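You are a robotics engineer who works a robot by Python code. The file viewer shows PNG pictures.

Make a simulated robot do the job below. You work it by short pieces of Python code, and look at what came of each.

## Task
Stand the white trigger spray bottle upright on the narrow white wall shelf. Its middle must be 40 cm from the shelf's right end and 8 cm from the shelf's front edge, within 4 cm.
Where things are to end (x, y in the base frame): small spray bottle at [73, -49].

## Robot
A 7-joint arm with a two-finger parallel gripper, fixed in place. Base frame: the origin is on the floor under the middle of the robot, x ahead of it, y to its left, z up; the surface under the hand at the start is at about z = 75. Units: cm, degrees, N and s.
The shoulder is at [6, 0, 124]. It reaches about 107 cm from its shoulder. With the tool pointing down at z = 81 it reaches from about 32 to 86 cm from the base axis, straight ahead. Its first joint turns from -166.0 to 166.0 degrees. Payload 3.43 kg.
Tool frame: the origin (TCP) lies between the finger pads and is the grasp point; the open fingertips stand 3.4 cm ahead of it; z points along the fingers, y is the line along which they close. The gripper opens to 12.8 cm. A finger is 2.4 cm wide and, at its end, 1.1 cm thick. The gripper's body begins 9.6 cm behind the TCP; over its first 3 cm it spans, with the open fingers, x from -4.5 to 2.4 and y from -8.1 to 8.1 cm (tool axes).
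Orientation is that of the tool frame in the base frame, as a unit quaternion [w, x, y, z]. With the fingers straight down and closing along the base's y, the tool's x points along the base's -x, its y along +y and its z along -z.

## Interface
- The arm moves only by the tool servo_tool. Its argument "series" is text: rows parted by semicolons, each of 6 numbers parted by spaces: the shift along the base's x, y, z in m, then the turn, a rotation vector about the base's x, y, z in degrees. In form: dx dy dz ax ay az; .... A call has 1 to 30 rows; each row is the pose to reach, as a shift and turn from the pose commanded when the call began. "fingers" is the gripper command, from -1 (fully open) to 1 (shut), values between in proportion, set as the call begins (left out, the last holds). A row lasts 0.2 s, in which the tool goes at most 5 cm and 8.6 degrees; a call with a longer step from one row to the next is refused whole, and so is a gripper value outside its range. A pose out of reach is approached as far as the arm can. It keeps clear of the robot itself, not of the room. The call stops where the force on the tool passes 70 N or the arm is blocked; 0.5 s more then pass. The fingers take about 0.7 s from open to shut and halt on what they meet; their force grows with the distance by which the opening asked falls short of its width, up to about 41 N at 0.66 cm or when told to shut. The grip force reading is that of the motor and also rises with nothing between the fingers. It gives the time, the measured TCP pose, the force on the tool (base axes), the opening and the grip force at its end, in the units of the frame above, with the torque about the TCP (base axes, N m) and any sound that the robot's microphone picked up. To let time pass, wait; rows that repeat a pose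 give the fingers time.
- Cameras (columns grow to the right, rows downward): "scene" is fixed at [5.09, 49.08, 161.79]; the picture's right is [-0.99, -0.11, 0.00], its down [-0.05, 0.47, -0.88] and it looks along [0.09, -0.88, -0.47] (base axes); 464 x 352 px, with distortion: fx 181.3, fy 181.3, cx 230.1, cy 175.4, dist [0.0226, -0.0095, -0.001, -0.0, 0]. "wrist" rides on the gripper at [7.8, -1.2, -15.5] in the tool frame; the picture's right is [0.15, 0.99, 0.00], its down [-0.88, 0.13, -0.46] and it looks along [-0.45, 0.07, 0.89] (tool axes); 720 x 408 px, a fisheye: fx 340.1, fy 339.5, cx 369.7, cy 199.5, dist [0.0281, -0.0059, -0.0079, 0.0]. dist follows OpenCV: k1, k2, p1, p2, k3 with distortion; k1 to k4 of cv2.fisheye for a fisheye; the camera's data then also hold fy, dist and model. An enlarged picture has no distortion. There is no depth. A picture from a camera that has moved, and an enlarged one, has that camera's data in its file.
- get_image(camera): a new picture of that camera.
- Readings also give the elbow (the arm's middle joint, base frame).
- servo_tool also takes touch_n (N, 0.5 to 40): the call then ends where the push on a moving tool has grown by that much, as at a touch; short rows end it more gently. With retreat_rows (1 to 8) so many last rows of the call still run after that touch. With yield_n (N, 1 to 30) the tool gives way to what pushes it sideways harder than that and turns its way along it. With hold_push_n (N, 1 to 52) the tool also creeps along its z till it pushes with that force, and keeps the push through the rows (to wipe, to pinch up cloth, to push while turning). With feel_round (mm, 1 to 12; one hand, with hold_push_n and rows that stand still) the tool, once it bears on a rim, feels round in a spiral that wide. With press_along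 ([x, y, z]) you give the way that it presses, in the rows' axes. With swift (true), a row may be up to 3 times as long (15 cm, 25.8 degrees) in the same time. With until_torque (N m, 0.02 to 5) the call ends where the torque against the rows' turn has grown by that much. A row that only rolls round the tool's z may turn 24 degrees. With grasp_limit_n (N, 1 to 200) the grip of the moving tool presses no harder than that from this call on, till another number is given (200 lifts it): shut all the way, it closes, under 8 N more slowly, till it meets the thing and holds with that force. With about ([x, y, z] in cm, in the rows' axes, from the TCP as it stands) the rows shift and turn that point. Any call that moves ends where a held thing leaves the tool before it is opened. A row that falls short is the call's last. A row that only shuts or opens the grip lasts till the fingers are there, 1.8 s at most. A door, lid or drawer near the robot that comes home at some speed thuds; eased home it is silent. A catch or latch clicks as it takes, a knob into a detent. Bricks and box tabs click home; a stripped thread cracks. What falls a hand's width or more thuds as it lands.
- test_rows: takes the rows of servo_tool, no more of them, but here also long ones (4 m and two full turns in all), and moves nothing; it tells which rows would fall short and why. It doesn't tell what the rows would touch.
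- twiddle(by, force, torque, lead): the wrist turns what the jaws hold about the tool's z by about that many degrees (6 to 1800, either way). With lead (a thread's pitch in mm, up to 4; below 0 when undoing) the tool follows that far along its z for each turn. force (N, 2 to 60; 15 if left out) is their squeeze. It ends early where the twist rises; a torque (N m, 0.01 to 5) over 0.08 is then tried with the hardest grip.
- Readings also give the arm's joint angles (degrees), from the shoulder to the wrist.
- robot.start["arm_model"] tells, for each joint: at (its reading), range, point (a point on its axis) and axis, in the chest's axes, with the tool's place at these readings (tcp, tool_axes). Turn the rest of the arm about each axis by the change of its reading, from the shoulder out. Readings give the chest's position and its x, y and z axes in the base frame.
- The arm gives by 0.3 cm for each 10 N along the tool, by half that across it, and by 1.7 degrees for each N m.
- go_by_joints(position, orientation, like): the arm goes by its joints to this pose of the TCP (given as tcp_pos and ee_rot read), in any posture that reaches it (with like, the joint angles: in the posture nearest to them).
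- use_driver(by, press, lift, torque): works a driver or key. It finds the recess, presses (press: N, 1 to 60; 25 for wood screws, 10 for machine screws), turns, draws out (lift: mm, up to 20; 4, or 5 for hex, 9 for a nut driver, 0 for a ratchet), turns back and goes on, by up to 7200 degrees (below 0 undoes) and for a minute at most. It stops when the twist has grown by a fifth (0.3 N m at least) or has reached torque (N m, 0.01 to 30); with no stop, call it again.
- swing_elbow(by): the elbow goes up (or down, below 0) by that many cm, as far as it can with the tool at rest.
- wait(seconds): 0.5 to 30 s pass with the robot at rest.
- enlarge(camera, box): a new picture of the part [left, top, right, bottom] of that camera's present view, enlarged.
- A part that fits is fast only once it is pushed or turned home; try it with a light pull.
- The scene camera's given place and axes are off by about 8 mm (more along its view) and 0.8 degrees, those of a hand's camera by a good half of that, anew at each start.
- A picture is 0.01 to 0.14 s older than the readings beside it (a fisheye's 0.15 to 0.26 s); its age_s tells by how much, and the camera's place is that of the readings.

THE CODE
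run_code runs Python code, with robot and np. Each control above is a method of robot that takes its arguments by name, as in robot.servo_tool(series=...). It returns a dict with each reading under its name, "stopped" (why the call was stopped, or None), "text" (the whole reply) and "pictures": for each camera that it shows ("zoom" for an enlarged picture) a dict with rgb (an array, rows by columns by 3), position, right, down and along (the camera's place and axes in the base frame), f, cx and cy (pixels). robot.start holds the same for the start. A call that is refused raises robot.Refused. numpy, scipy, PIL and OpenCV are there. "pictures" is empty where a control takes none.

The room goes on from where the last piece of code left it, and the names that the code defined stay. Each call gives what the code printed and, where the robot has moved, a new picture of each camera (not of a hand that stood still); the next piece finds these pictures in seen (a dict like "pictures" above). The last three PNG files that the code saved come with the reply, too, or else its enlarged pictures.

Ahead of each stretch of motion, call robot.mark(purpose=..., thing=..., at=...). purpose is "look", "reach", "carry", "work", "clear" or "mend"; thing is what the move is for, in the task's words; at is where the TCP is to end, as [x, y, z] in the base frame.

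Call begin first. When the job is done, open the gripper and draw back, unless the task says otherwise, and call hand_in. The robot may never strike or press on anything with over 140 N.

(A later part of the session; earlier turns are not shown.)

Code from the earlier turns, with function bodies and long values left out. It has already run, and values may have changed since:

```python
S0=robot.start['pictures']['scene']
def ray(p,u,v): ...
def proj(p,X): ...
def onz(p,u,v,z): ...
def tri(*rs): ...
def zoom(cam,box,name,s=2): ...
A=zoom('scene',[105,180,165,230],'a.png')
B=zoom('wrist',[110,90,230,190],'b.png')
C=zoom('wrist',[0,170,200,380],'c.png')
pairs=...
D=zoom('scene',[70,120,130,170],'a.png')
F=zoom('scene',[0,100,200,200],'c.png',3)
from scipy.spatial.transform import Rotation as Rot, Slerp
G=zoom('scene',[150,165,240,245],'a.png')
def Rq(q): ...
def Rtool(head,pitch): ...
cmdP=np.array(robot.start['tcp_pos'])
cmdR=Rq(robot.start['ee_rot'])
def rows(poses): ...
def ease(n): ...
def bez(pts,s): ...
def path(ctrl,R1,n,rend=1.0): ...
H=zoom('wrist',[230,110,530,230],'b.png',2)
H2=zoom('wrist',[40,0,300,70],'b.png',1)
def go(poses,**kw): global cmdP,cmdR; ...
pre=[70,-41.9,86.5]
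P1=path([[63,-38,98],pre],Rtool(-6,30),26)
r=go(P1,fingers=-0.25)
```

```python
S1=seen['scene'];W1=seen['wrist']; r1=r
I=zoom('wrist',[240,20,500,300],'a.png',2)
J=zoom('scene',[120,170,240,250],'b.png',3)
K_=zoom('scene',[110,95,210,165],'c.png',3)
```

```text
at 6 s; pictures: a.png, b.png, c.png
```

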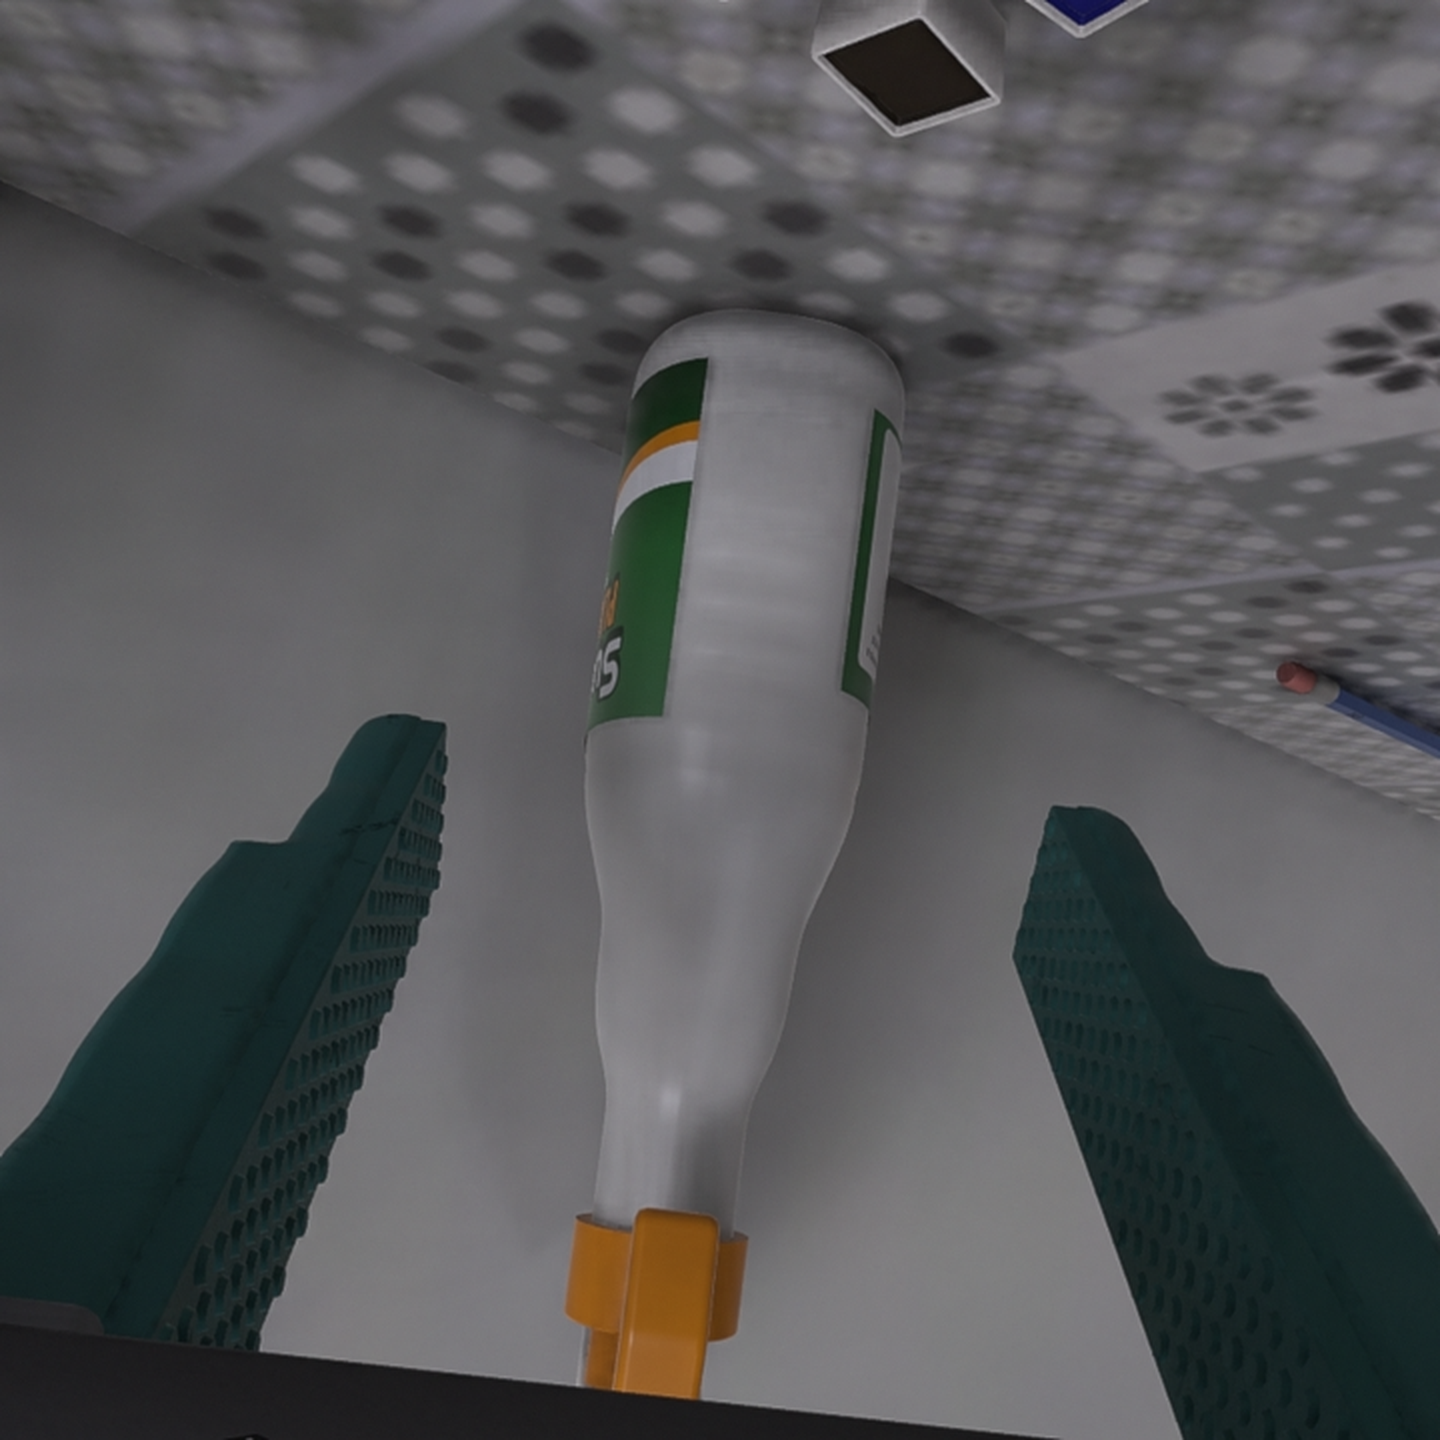

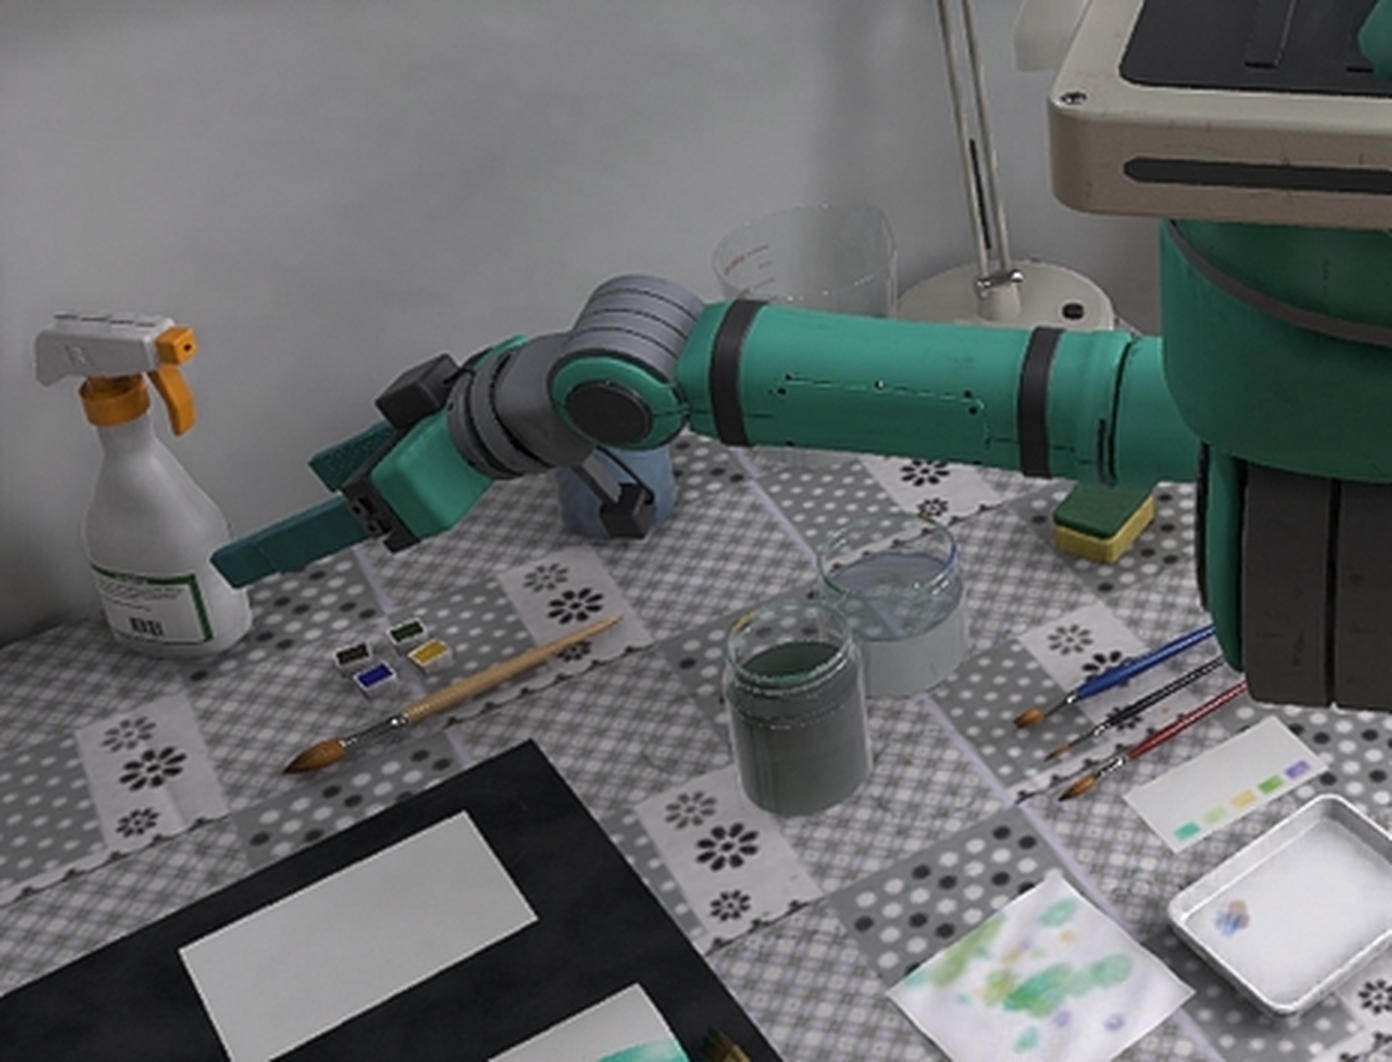

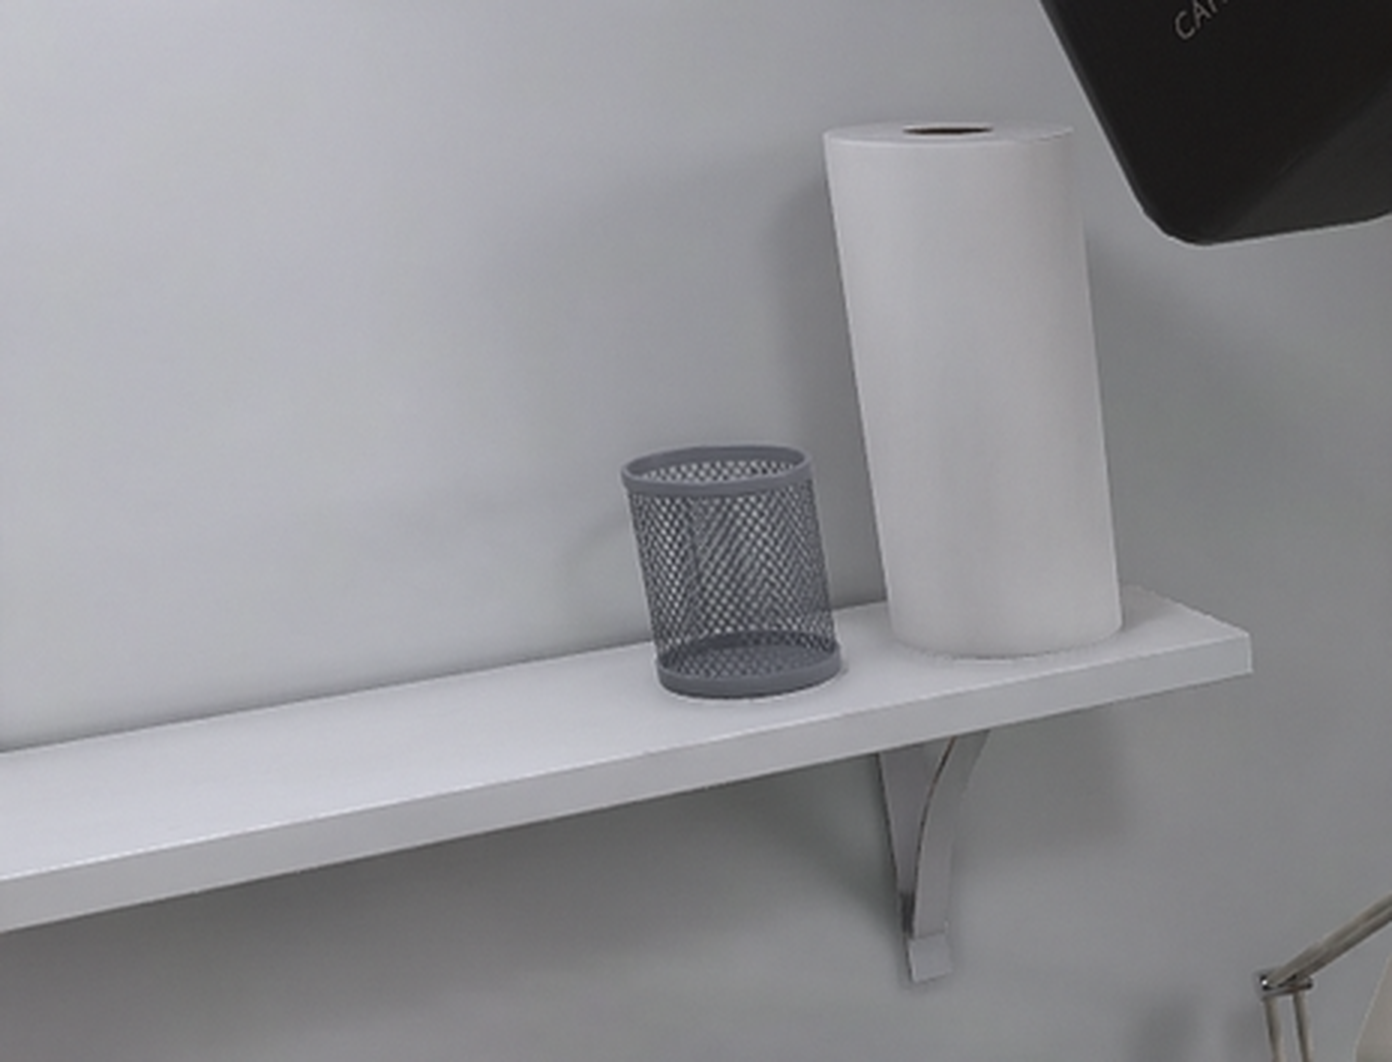

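```python
from scipy.optimize import least_squares
r0=robot.start
T0=(np.array(r0['tcp_pos']),Rq(r0['ee_rot'])); T1=(np.array(r1['tcp_pos']),Rq(r1['ee_rot']))
obs={k:[('s',A,a),('w',B,b)] for k,(a,b) in pairs.items() if k!='trigtip'}
obs['brown'].append(('w',I,(908,72))); obs['label tr'].append(('w',I,(841,690))); obs['label br'].append(('w',I,(875,408))); obs['dot'].append(('w',I,(969,346)))
for i,(b,c) in enumerate([((973,303),(557,47)),((961,357),(537,112)),((1108,457),(797,217)),((1096,510),(763,266)),((996,464),(597,218)),((984,516),(577,265)),((882,469),(409,221)),((871,522),(402,265)),((767,476),(233,221)),((759,527),(238,266)),((1413,671),(1237,405))]):
    obs['d%d'%i]=[('w',B,b),('w',I,c)]
obs['d10'].append(('s',A,(410,668)))
obs['salt']=[('s',D,(332,233)),('w',C,(455,478))]
obs['paper1']=[('s',J,(180,950)),('w',H,(292,308))];obs['paper2']=[('s',J,(467,811)),('w',H,(58,32))]
known=[('w',H,(223,626),T0,[1.1,-6.4,3.4]),('w',H,(1153,753),T0,[1.1,6.4,3.4]),('w',H,(1108,893),T0,[-1.1,6.4,3.4]),
('w',I,(446,723),T1,[1.1,-4,3.4]),('w',I,(1053,806),T1,[1.1,4,3.4]),('w',I,(1013,957),T1,[-1.1,4,3.4]),
('s',D,(398,680),T0,[1.1,-6.4,3.4]),('s',D,(319,676),T0,[-1.1,-6.4,3.4])]
def adj(p,d):
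    M=np.array([p['right'],p['down'],p['along']]).T
    M2=M@Rot.from_rotvec(d[3:],degrees=True).as_matrix()
    q=dict(p); q['position']=p['position']+M@d[:3]; q['right'],q['down'],q['along']=M2.T; return q
keys=list(obs)
X0=np.array([tri(*[ray(p,*uv) for _,p,uv in obs[k]])[0] for k in keys])
def res(x):
    d={'s':x[:6],'w':x[6:12]}; X=x[12:].reshape(-1,3); out=list(x[:6]/np.array([.6,.6,1,.6,.6,.6]))+list(x[6:12]/.35)
    for k,Xk in zip(keys,X):
        for c,p,uv in obs[k]: out+=list((proj(adj(p,d[c]),Xk)-uv)/p['f']/0.0012)
    for c,p,uv,T,l in known: out+=list((proj(adj(p,d[c]),T[0]+T[1].apply(l))-uv)/p['f']/(0.005 if c=='w' else .002))
    return np.array(out)
sol=least_squares(res,np.r_[np.zeros(12),X0.ravel()],loss='soft_l1')
ds,dw=sol.x[:6],sol.x[6:12]; print(ds,dw,np.sqrt(np.mean(sol.fun**2)),sol.fun[-16:])
XP=dict(zip(keys,sol.x[12:].reshape(-1,3)))
for k in keys: print(k,XP[k])
zt=np.mean([XP['d%d'%i][2] for i in range(11)]); print('table',zt)
Ia,Ba,Aa=adj(I,dw),adj(B,dw),adj(A,ds)
n=np.array([1,-1])/2**.5
for p,uv in [(Ia,(0,180)),(Ia,(610,452)),(Ia,(900,580)),(Ia,(1439,820)),(Ba,(160,0)),(Ba,(1320,1105))]:
    X=onz(p,*uv,zt); print('table edge',X,X[:2]@n)
for z in [125,126,126.5,127,128]:
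    a=[onz(adj(p,ds),u,v,z) for p,u,v in [(F,0,713),(D,400,527),(K_,0,877),(K_,1249,632),(D,460,390),(K_,0,755),(K_,1135,585)]]+[onz(adj(C,dw),u,v,z) for u,v in [(408,0),(790,267),(0,66),(540,349)]]
    print(z,np.array(a)[:,:2]@n,a[3])
```

```text
[-0.27  0.52 -0.13  0.84  0.02 -0.36] [-0.09 -0.4  -0.42 -0.15 -0.41 -0.26] 0.38867380839146565 [ 0.82  0.35  0.37  1.08  0.43  0.75 -0.16 -0.76 -1.01 -0.38 -0.79 -1.16
 -0.42  0.19  0.46  0.14]
nozzle [ 75.93 -42.56  96.25]
seam front [ 77.67 -42.74  97.46]
seam back [ 84.15 -43.41  97.2 ]
yellow [ 65.44 -42.17  75.68]
green [ 67.58 -43.67  75.87]
blue [ 67.63 -39.72  75.97]
brown [ 69.85 -41.43  75.82]
barcode [ 82.03 -40.72  77.27]
label tr [ 78.33 -41.16  81.29]
label br [ 78.42 -41.2   76.29]
dot [ 78.71 -39.71  74.87]
d0 [ 71.48 -46.    74.92]
d1 [ 72.96 -46.5   74.93]
d2 [ 75.1  -42.81  74.87]
d3 [ 76.64 -43.33  74.9 ]
d4 [ 75.77 -45.98  74.87]
d5 [ 77.28 -46.49  74.92]
d6 [ 76.37 -49.14  74.94]
d7 [ 77.9  -49.63  74.95]
d8 [ 77.03 -52.32  74.94]
d9 [ 78.49 -52.74  75.02]
d10 [ 79.94 -34.7   74.84]
salt [ 86.38 -34.89 135.67]
paper1 [ 68.28 -20.3   75.08]
paper2 [ 58.22 -30.97  75.  ]
table 74.91786160428852
table edge [ 76.56 -56.11  74.92] 93.80865361043872
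table edge [ 85.66 -46.84  74.92] 93.68844275668818
table edge [ 92.43 -39.83  74.92] 93.52379511527116
table edge [115.81 -15.91  74.92] 93.1438374177796
table edge [ 66.97 -66.04  74.92] 94.05300494501591
table edge [ 94.24 -38.35  74.92] 93.75415747199118
125 [ 83.67  84.15  83.87  84.76 101.29 101.2   96.96  80.27  80.87  99.04
  98.7 ] [ 41.41 -78.46 125.  ]
126 [80.52 80.98 80.7  81.58 97.65 97.56 93.44 78.78 79.36 96.82 96.49] [ 40.42 -74.94 126.  ]
126.5 [78.94 79.39 79.12 79.98 95.83 95.74 91.68 78.04 78.61 95.71 95.39] [ 39.93 -73.19 126.5 ]
127 [77.36 77.81 77.54 78.39 94.01 93.92 89.92 77.3  77.85 94.59 94.28] [ 39.43 -71.43 127.  ]
128 [74.2  74.64 74.38 75.2  90.37 90.28 86.39 75.81 76.35 92.37 92.08] [ 38.44 -67.92 128.  ]
at 6 s; pictures: none, as the robot has not moved
```

```python
sil=[(Ia,(607,570)),(Ia,(890,570)),(Aa,(368,495)),(Aa,(545,475)),(Ba,(980,580)),(Ba,(1120,858))]
for pw in [2,2.5,3]:
    q=pw/(pw-1); h=np.radians(-6); e1=np.array([np.cos(h),np.sin(h)]); e2=np.array([-e1[1],e1[0]])
    def f(x):
        o_=[]
        for p,uv in sil:
            o,d=ray(p,*uv); m=np.array([-d[1],d[0]]); m/=np.linalg.norm(m)
            o_.append(abs((x[:2]-o[:2])@m)-(abs(x[2]*m@e1)**q+abs(x[3]*m@e2)**q)**(1/q))
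        return o_
    s=least_squares(f,[81.5,-43.3,4.2,2.8]); print(pw,s.x,s.fun)
bc=s.x[:2]
print('collar',tri(ray(Ia,657,1275),ray(Aa,392,265),ray(Ba,768,872)))
for uv in [(585,770),(862,770),(600,900),(808,915)]:
    o,d=ray(Ia,*uv); print(uv,o+d*(81.3-o[0])/d[0])
for back in [0.8,1.2,1.6,2]:
    tcp=np.r_[bc-back*e1,81]; R=Rtool(-6,30)
    print(back,tcp,[(tcp+R.apply(l))[:2]@n for l in ([-1.2,-5.1,3.4],[-1.2,-6.2,-0.5])], 'cam',tcp+R.apply([7.8,-1.2,-15.5]))
Ga=adj(G,ds);H2a=adj(H2,dw)
print('jar top',tri(ray(Ga,404,478),ray(H2a,585,432)),'glass top',tri(ray(Ga,478,412),ray(H2a,512,400)))
print('vase base',onz(H2a,385,155,75)); b=onz(H2a,385,155,75); o,d=ray(H2a,303,55); print('vase top',tri((o,d),(b,np.array([0,0,1.]))))
Ka=adj(K_,ds); print('pencup',onz(Ka,748,672,127),'roll',onz(Ka,1007,630,127))
```

```text
2 [ 81.85 -43.23   4.56   2.7 ] [-0.   -0.    0.05  0.   -0.   -0.04]
2.5 [ 81.82 -43.25   4.26   2.66] [ 0.01 -0.    0.03 -0.04  0.03 -0.03]
3 [ 81.81 -43.26   4.05   2.63] [ 0.01 -0.    0.02 -0.07  0.06 -0.02]
collar (array([ 81.67, -43.01,  91.96]), [0.16569173058828365, 0.014399698684168667, 0.1523463206149721])
(585, 770) [ 81.3  -45.77  82.74]
(862, 770) [ 81.3  -40.54  82.07]
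(600, 900) [ 81.3  -45.15  85.17]
(808, 915) [ 81.3  -41.2   84.94]
0.8 [ 81.02 -43.17  81.  ] [np.float64(93.78229985888336), np.float64(91.84974252326433)] cam [ 63.67 -42.56  82.  ]
1.2 [ 80.62 -43.13  81.  ] [np.float64(93.47144147430056), np.float64(91.53888413868152)] cam [ 63.27 -42.52  82.  ]
1.6 [ 80.22 -43.09  81.  ] [np.float64(93.16058308971778), np.float64(91.22802575409874)] cam [ 62.87 -42.47  82.  ]
2 [ 79.83 -43.05  81.  ] [np.float64(92.849724705135), np.float64(90.91716736951597)] cam [ 62.47 -42.43  82.  ]
jar top (array([ 40.39, -35.04,  85.38]), [0.20472388548288473, 0.2047238854828671]) glass top (array([ 38.06, -45.16,  83.36]), [0.22660962216719602, 0.22660962216721])
vase base [ 15.86 -60.92  75.  ]
vase top (array([ 15.57, -60.71,  83.46]), [0.3653698285088095, 0.3653698285088097])
pencup [ 60.88 -61.71 127.  ] roll [ 51.35 -70.25 127.  ]
at 6 s; pictures: none, as the robot has not moved
```

```python
gp=np.r_[bc-1.5*e1+0.2*e2,81.5]
robot.mark(purpose='reach',thing='white trigger spray bottle',at=list(gp))
r=go(path([[75,-42.4,82.5],gp],Rtool(-6,30),10),fingers=-0.17)
L=zoom('wrist',[200,20,540,320],'a.png',1)
M=zoom('scene',[110,180,200,245],'b.png',2)
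```

```text
time_s: 7.8
tcp_pos: [80.35, -43.15, 81.69]
ee_rot: [0.498, 0.046, 0.866, -0.027]
wrist_force: [0.9, -0.3, -0.4]
torque: [0.02, 0.0, -0.01]
finger_gap: 7.5
grasp_force: 0.1
joint angles: [72.0, 60.0, -87.1, 66.3, 56.7, -21.0, 5.1]
elbow: [21.69, -34.6, 102.7]
joints allow a turn about the tool's z of: [210.0, -350.0]
chest position: [5.99, -0.04, 123.93]
chest axes: [[1.0, 0.0, 0.0001], [0.0, 1.0, 0.0001], [-0.0001, -0.0001, 1.0]]
at 8 s; pictures: scene, wrist, a.png, b.png
```

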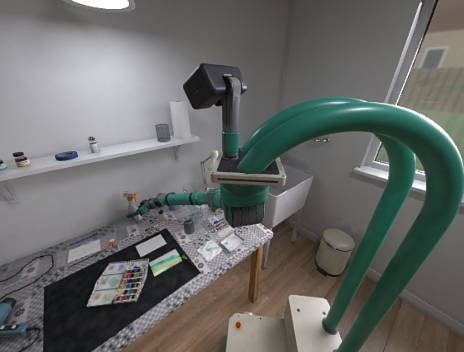

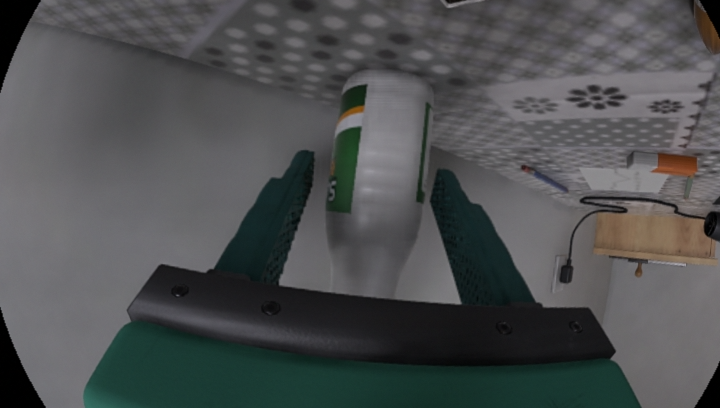

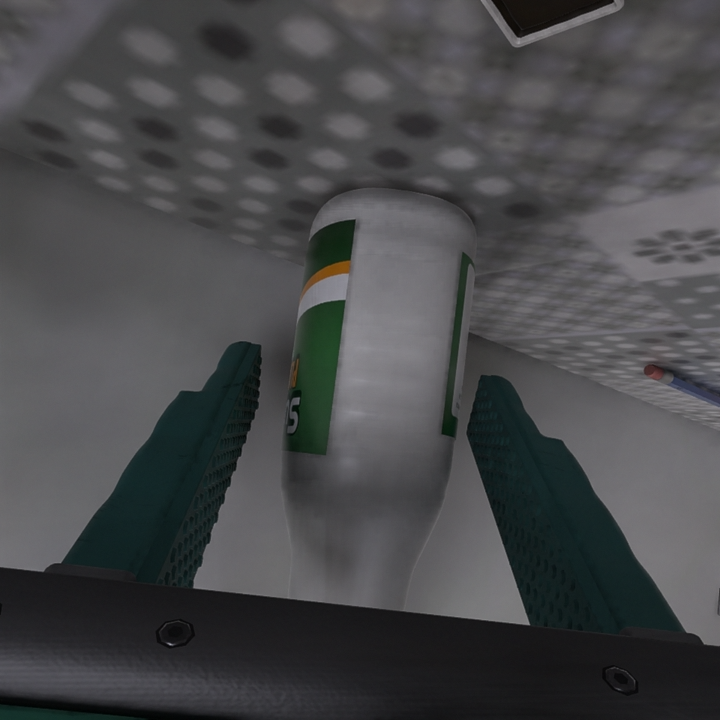

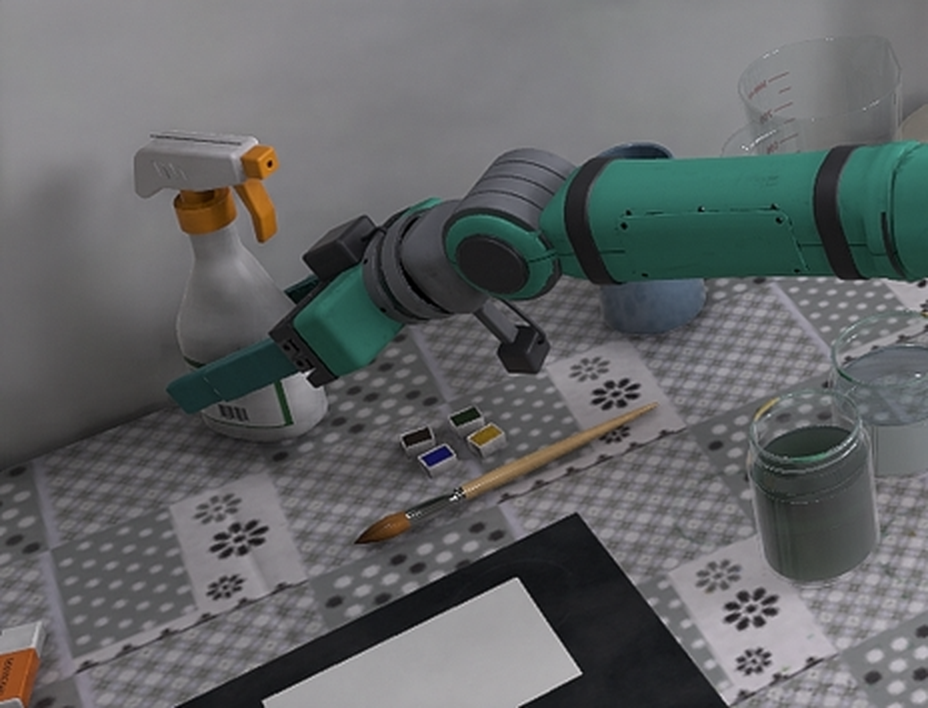

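```python
rg=go([(cmdP,cmdR)],fingers=1,grasp_limit_n=28)
Lg=zoom('wrist',[200,20,540,320],'a.png',1)
from scipy.interpolate import CubicSpline
def spl(pts,N,ramp=.2):
    pts=np.array([cmdP]+pts,float); d=np.r_[0,np.cumsum(np.linalg.norm(np.diff(pts,axis=0),axis=1))]
    cs=CubicSpline(d,pts,bc_type='natural'); Q=cs(np.linspace(0,d[-1],600)); a=np.r_[0,np.cumsum(np.linalg.norm(np.diff(Q,axis=0),axis=1))]
    t=(np.arange(N)+.5)/N; v=np.minimum(1,np.minimum(t,1-t)/ramp); s=np.cumsum(v)/v.sum()
    return np.array([np.interp(s*a[-1],a,Q[:,i]) for i in range(3)]).T,s
tp=np.r_[np.array([73,-49])-1.5*n,133.7]
above=tp+[0,0,2.3]
Q,s=spl([[77,-40.5,86],[64,-31,102],[59.5,-32,122],[61,-35.5,137],[66.5,-42.3,139.5],above],30)
P2=[(q,Rtool(-6-39*min(1,max(0,(k-.05)/.8)),30)) for q,k in zip(Q,s)]
for q in Q: print(q,round(q[:2]@n,1))
print(robot.test_rows(series=rows(P2))['text'])
```

```text
time_s: 9.4
tcp_pos: [80.34, -43.16, 81.67]
ee_rot: [0.498, 0.046, 0.866, -0.026]
wrist_force: [0.8, 0.1, 0.5]
mean force: [0.38, 0.22, 0.37]
torque: [0.0, 0.01, -0.02]
finger_gap: 5.04
grasp_force: 24.8
joint angles: [72.0, 59.9, -87.1, 66.2, 56.8, -21.0, 5.1]
elbow: [21.69, -34.6, 102.7]
joints allow a turn about the tool's z of: [210.0, -350.0]
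chest position: [5.99, -0.04, 123.93]
chest axes: [[1.0, 0.0, 0.0001], [0.0, 1.0, 0.0001], [-0.0001, -0.0001, 1.0]]
[ 80.19 -42.79  81.72] 87.0
[ 79.72 -42.46  82.37] 86.4
[ 78.93 -41.91  83.46] 85.4
[ 77.82 -41.1   84.96] 84.1
[ 76.34 -40.    86.81] 82.3
[ 74.47 -38.54  88.95] 79.9
[ 72.39 -36.89  91.2 ] 77.3
[ 70.31 -35.24  93.46] 74.6
[ 68.26 -33.68  95.8 ] 72.1
[ 66.29 -32.3   98.31] 69.7
[ 64.49 -31.23 101.1 ] 67.7
[ 62.99 -30.65 104.18] 66.2
[ 61.84 -30.53 107.47] 65.3
[ 60.99 -30.73 110.84] 64.9
[ 60.37 -31.1  114.24] 64.7
[ 59.92 -31.53 117.67] 64.7
[ 59.58 -31.92 121.12] 64.7
[ 59.31 -32.21 124.58] 64.7
[ 59.18 -32.51 128.05] 64.8
[ 59.32 -33.03 131.48] 65.3
[ 59.95 -34.05 134.74] 66.5
[ 61.27 -35.86 137.37] 68.7
[ 63.17 -38.3  138.96] 71.7
[ 65.33 -40.94 139.58] 75.1
[ 67.42 -43.32 139.23] 78.3
[ 69.1  -45.1  138.32] 80.7
[ 70.36 -46.37 137.37] 82.5
[ 71.24 -47.25 136.62] 83.8
[ 71.76 -47.77 136.16] 84.5
[ 71.94 -47.94 136.  ] 84.8
every row is in reach
at 9 s; pictures: scene, wrist, a.png
```

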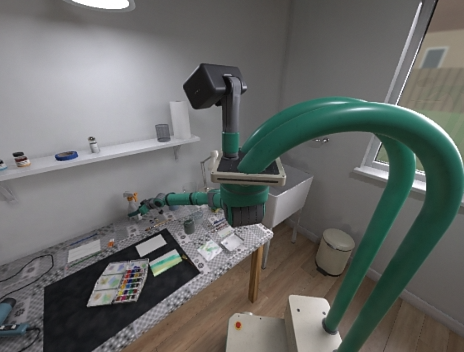

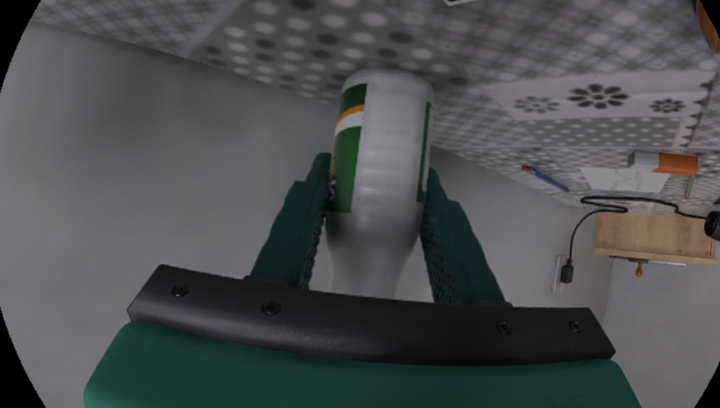

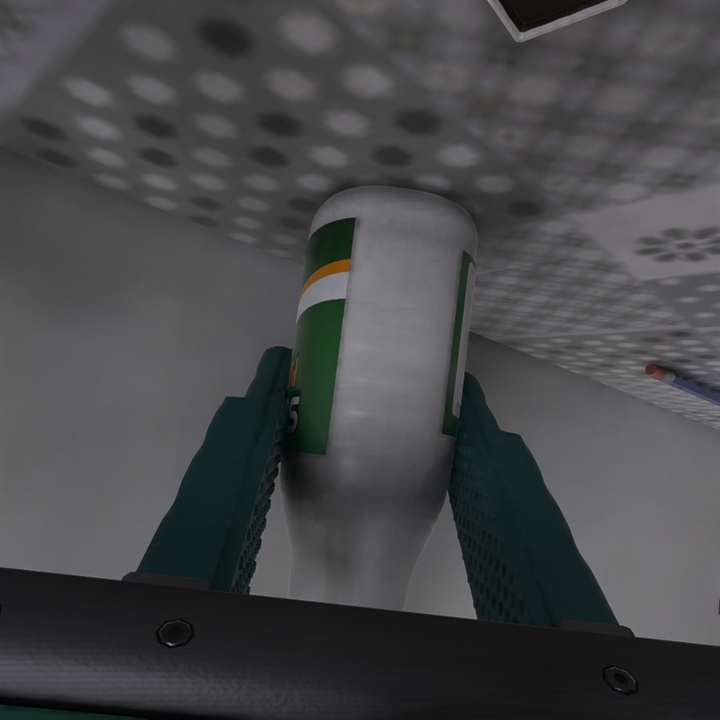

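```python
robot.mark(purpose='carry',thing='white trigger spray bottle',at=list(tp))
r2=go(P2)
N_=zoom('wrist',[200,20,540,320],'a.png',1)
O_=zoom('scene',[85,85,205,175],'b.png',3)
Wd=zoom('wrist',[20,0,700,300],'c.png',2)
```

```text
time_s: 15.8
tcp_pos: [72.04, -48.0, 136.01]
ee_rot: [0.461, 0.331, 0.801, -0.19]
wrist_force: [0.2, -0.1, -5.4]
torque: [0.06, 0.04, -0.01]
finger_gap: 5.04
grasp_force: 24.7
joint angles: [70.1, 93.9, -59.7, 86.9, 41.8, -85.6, 50.7]
elbow: [23.87, -39.5, 128.78]
joints allow a turn about the tool's z of: [210.0, -160.0]
chest position: [6.01, -0.05, 123.93]
chest axes: [[1.0, 0.0, 0.0], [0.0, 1.0, 0.0002], [0.0, -0.0002, 1.0]]
at 16 s; pictures: scene, wrist, a.png, b.png, c.png
```

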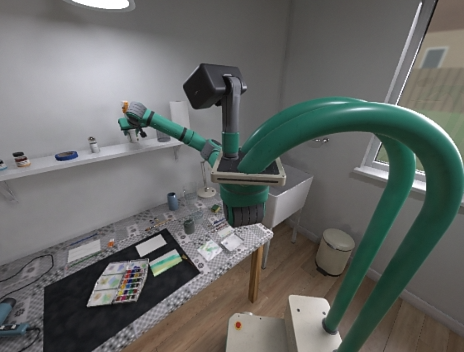

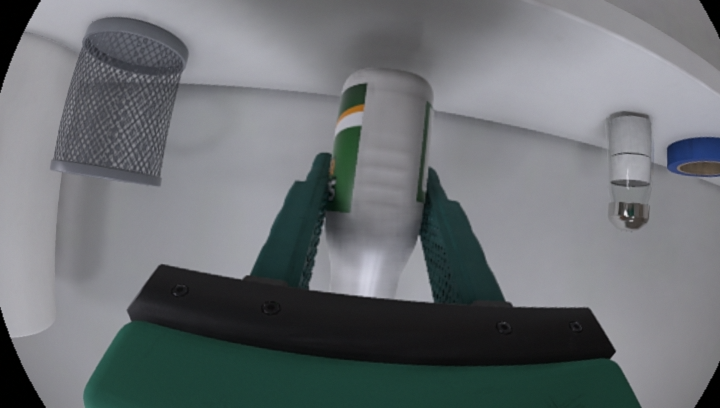

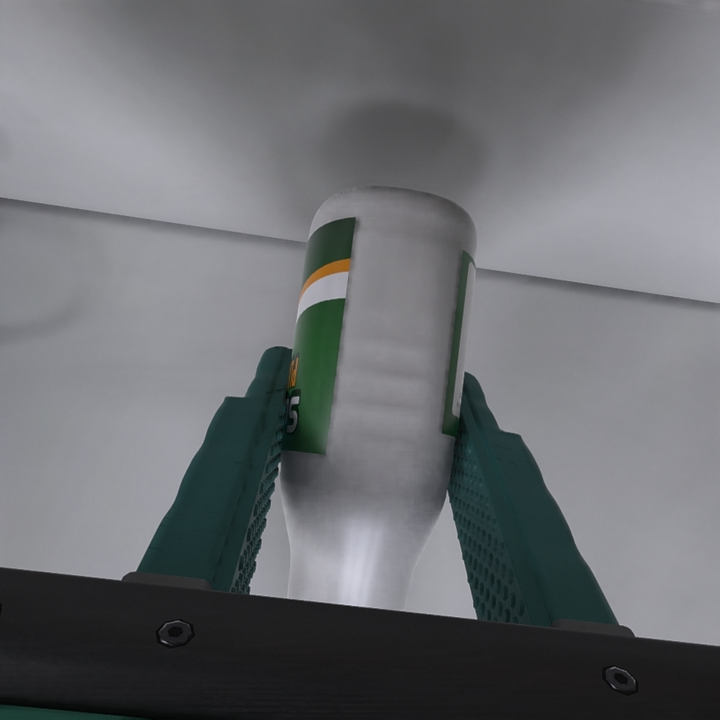

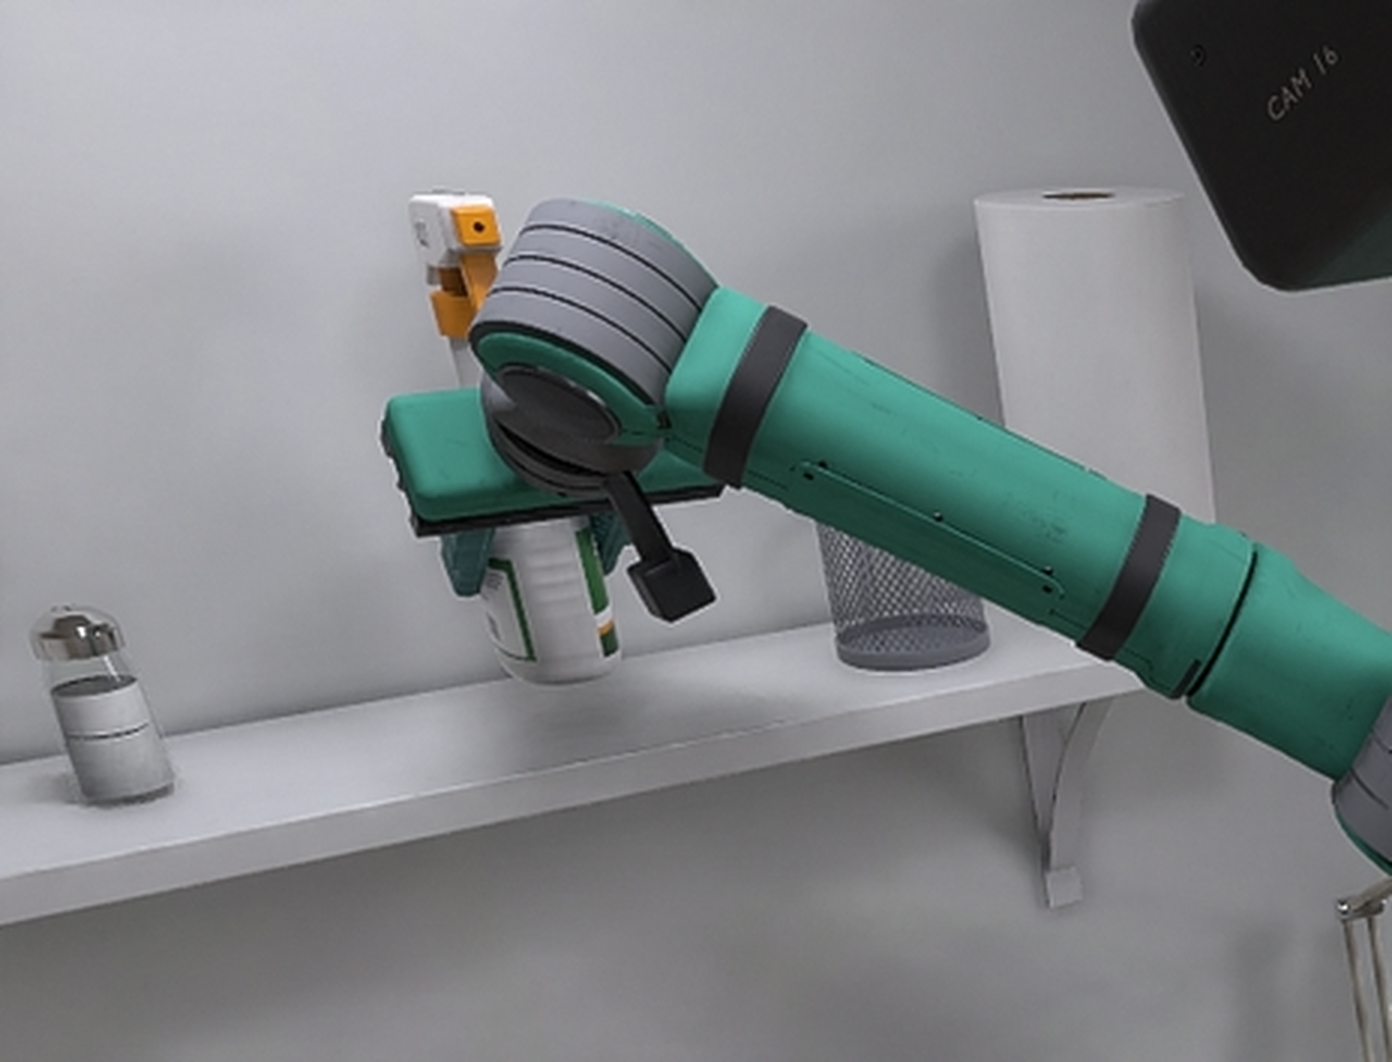

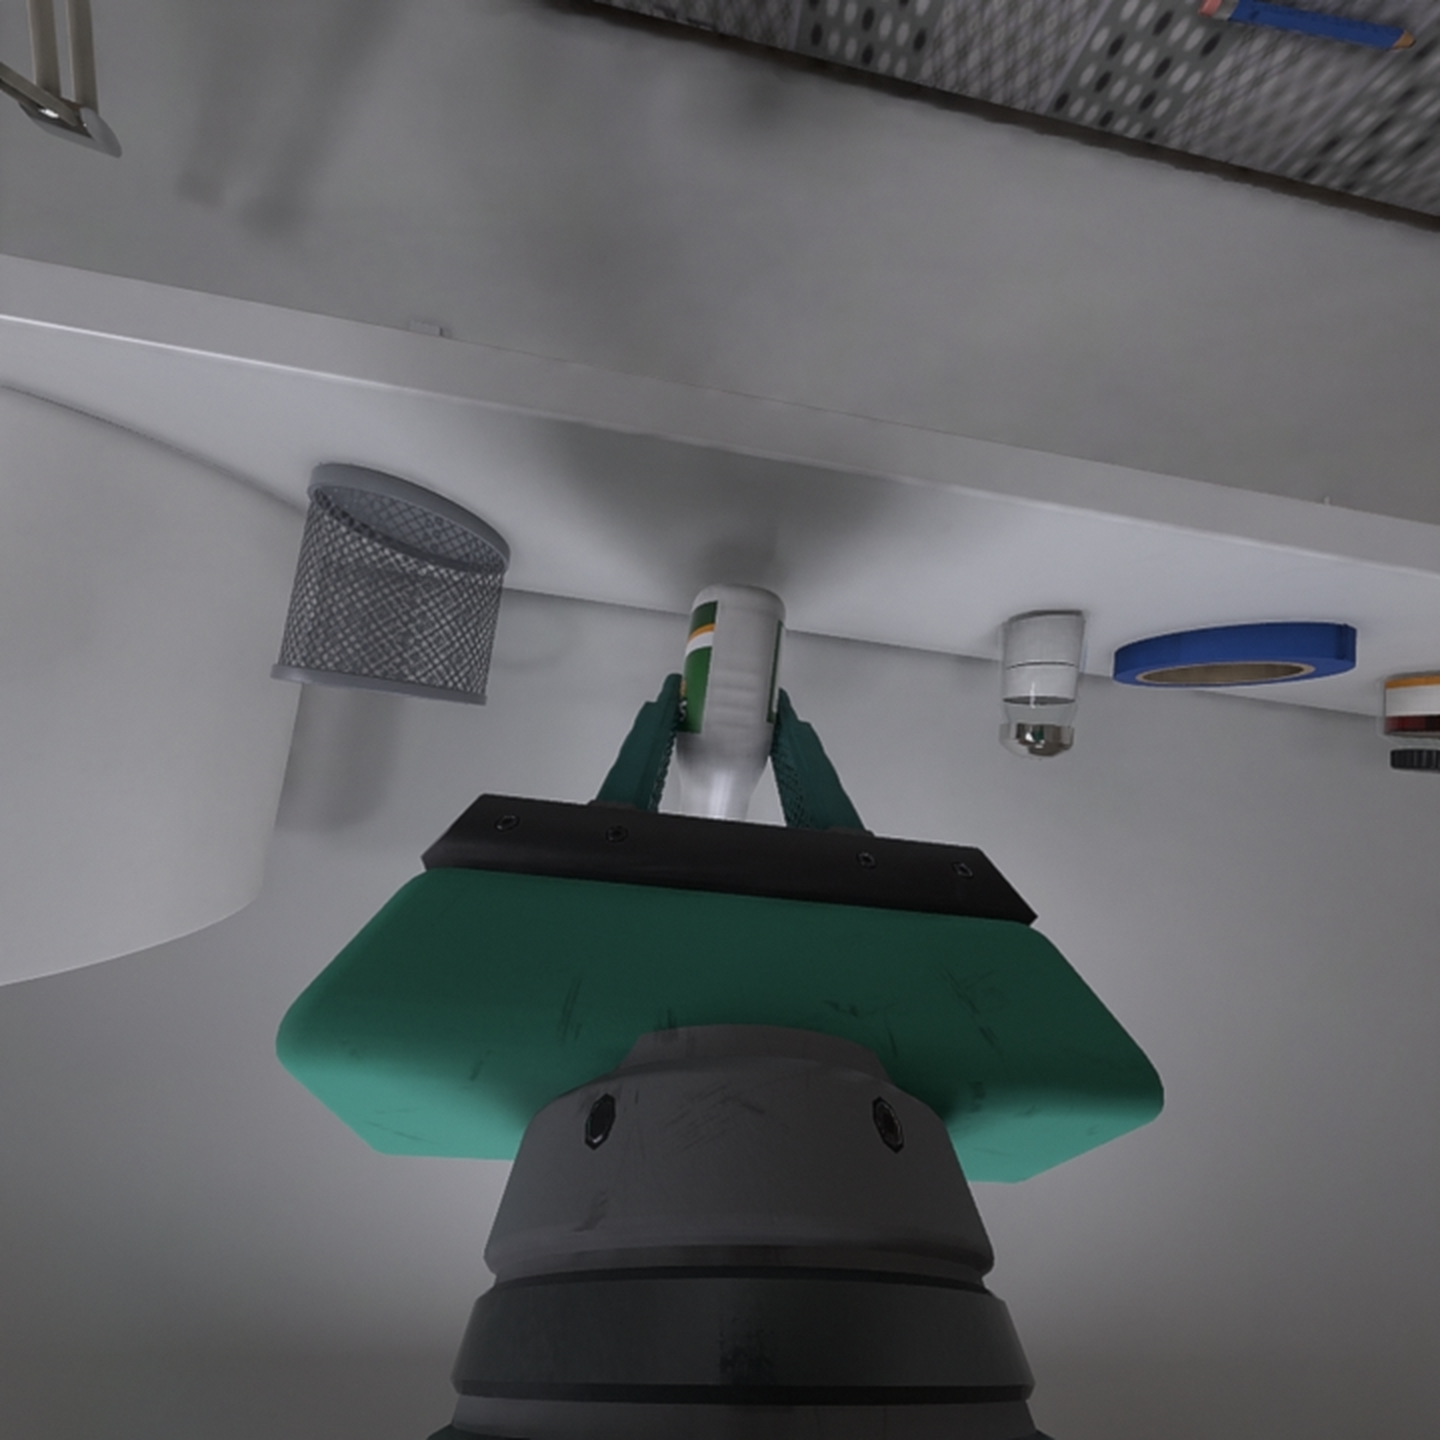

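```python
Wa=adj(Wd,dw)
for z in [126.5,127,127.5]: print(z,[round(onz(Wa,u,v,z)[:2]@n,1) for u,v in [(0,317),(720,448),(1439,576),(520,590),(980,657)]])
dz=np.cumsum([.3,.45,.45,.35,.25]+[.17]*10)
r3=go([(cmdP-[0,0,d],cmdR) for d in dz],touch_n=3)
N2=zoom('wrist',[200,20,540,320],'a.png',1)
```

```text
126.5 [np.float64(78.8), np.float64(78.7), np.float64(78.5), np.float64(96.5), np.float64(95.4)]
127 [np.float64(78.3), np.float64(78.2), np.float64(77.9), np.float64(95.1), np.float64(94.1)]
127.5 [np.float64(77.7), np.float64(77.6), np.float64(77.4), np.float64(93.7), np.float64(92.7)]
time_s: 18.6
tcp_pos: [72.12, -48.05, 133.56]
ee_rot: [0.46, 0.332, 0.8, -0.192]
wrist_force: [-0.4, 0.2, -3.4]
torque: [0.05, 0.05, 0.0]
finger_gap: 5.04
grasp_force: 24.8
joint angles: [70.6, 91.5, -60.5, 88.8, 39.9, -85.3, 51.6]
elbow: [23.83, -39.82, 127.04]
joints allow a turn about the tool's z of: [220.0, -160.0]
chest position: [6.0, -0.05, 123.93]
chest axes: [[1.0, 0.0, 0.0], [0.0, 1.0, 0.0001], [0.0, -0.0001, 1.0]]
stopped in row 11: the force on the tool changed by as much as was asked; the commanded pose now lies on the row's line, as far along as the tool got
at 19 s; pictures: scene, wrist, a.png
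```

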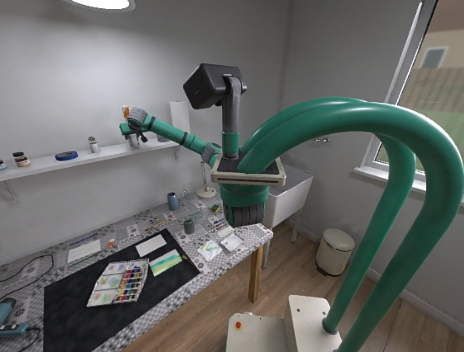

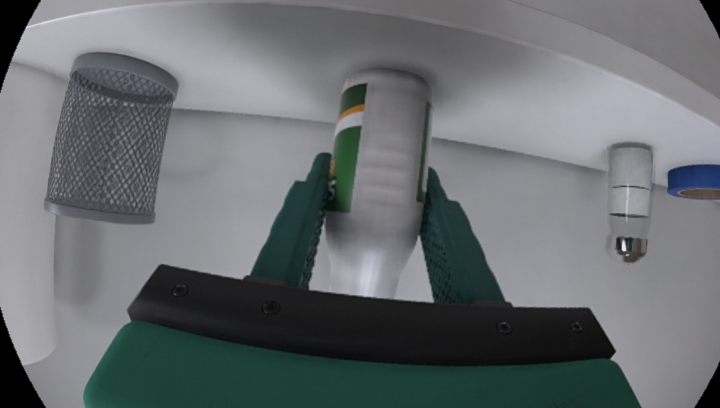

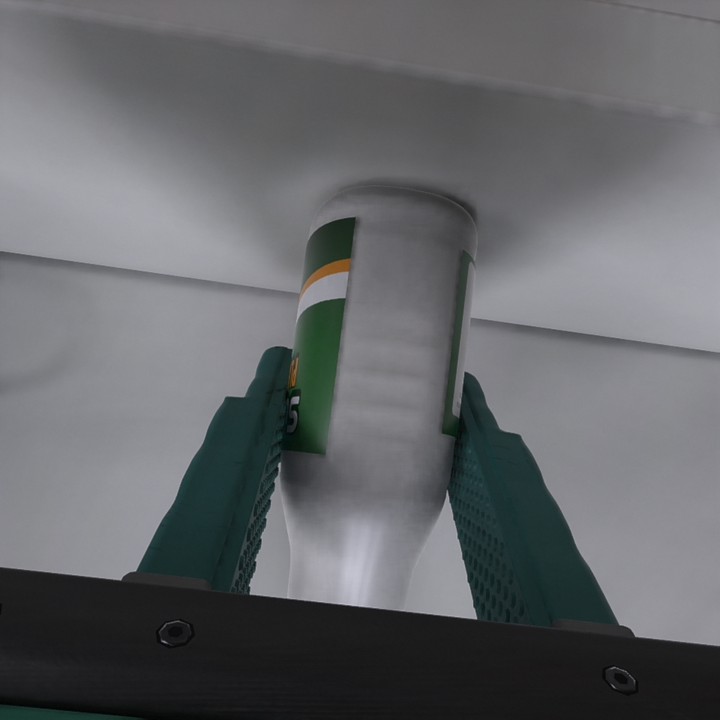

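```python
back=cmdP+np.r_[-15*n,3]
robot.mark(purpose='clear',thing='white trigger spray bottle',at=list(back))
r4=go([(cmdP,cmdR)],fingers=-1)
if r4['finger_gap']>9 and not r4['stopped']:
    r5=go(path([back],cmdR,9))
U=zoom('wrist',[200,20,540,320],'a.png',2)
V=zoom('scene',[85,85,205,175],'b.png',3)
Y=zoom('scene',[0,130,280,340],'c.png',3)
```

```text
time_s: 19.5
tcp_pos: [71.99, -47.95, 133.57]
ee_rot: [0.461, 0.331, 0.801, -0.19]
wrist_force: [1.2, 0.1, -0.1]
mean force: [-0.16, 0.2, -0.82]
torque: [0.04, 0.03, 0.0]
finger_gap: 12.78
grasp_force: 0.0
joint angles: [70.6, 91.5, -60.4, 89.0, 39.9, -85.4, 51.7]
elbow: [23.73, -39.57, 127.02]
joints allow a turn about the tool's z of: [220.0, -160.0]
chest position: [5.99, -0.04, 123.93]
chest axes: [[1.0, 0.0, 0.0001], [0.0, 1.0, 0.0001], [-0.0001, -0.0001, 1.0]]
time_s: 21.7
tcp_pos: [61.48, -37.52, 136.63]
ee_rot: [0.461, 0.331, 0.801, -0.19]
wrist_force: [0.3, -0.4, -0.3]
torque: [0.0, -0.03, -0.05]
finger_gap: 12.78
grasp_force: 0.0
joint angles: [76.2, 92.8, -54.8, 112.7, 45.8, -102.8, 61.7]
elbow: [19.64, -41.42, 128.6]
joints allow a turn about the tool's z of: [120.0, -130.0]
chest position: [5.99, -0.04, 123.93]
chest axes: [[1.0, 0.0, 0.0001], [0.0, 1.0, 0.0001], [-0.0001, -0.0001, 1.0]]
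at 22 s; pictures: scene, wrist, a.png, b.png, c.png
```

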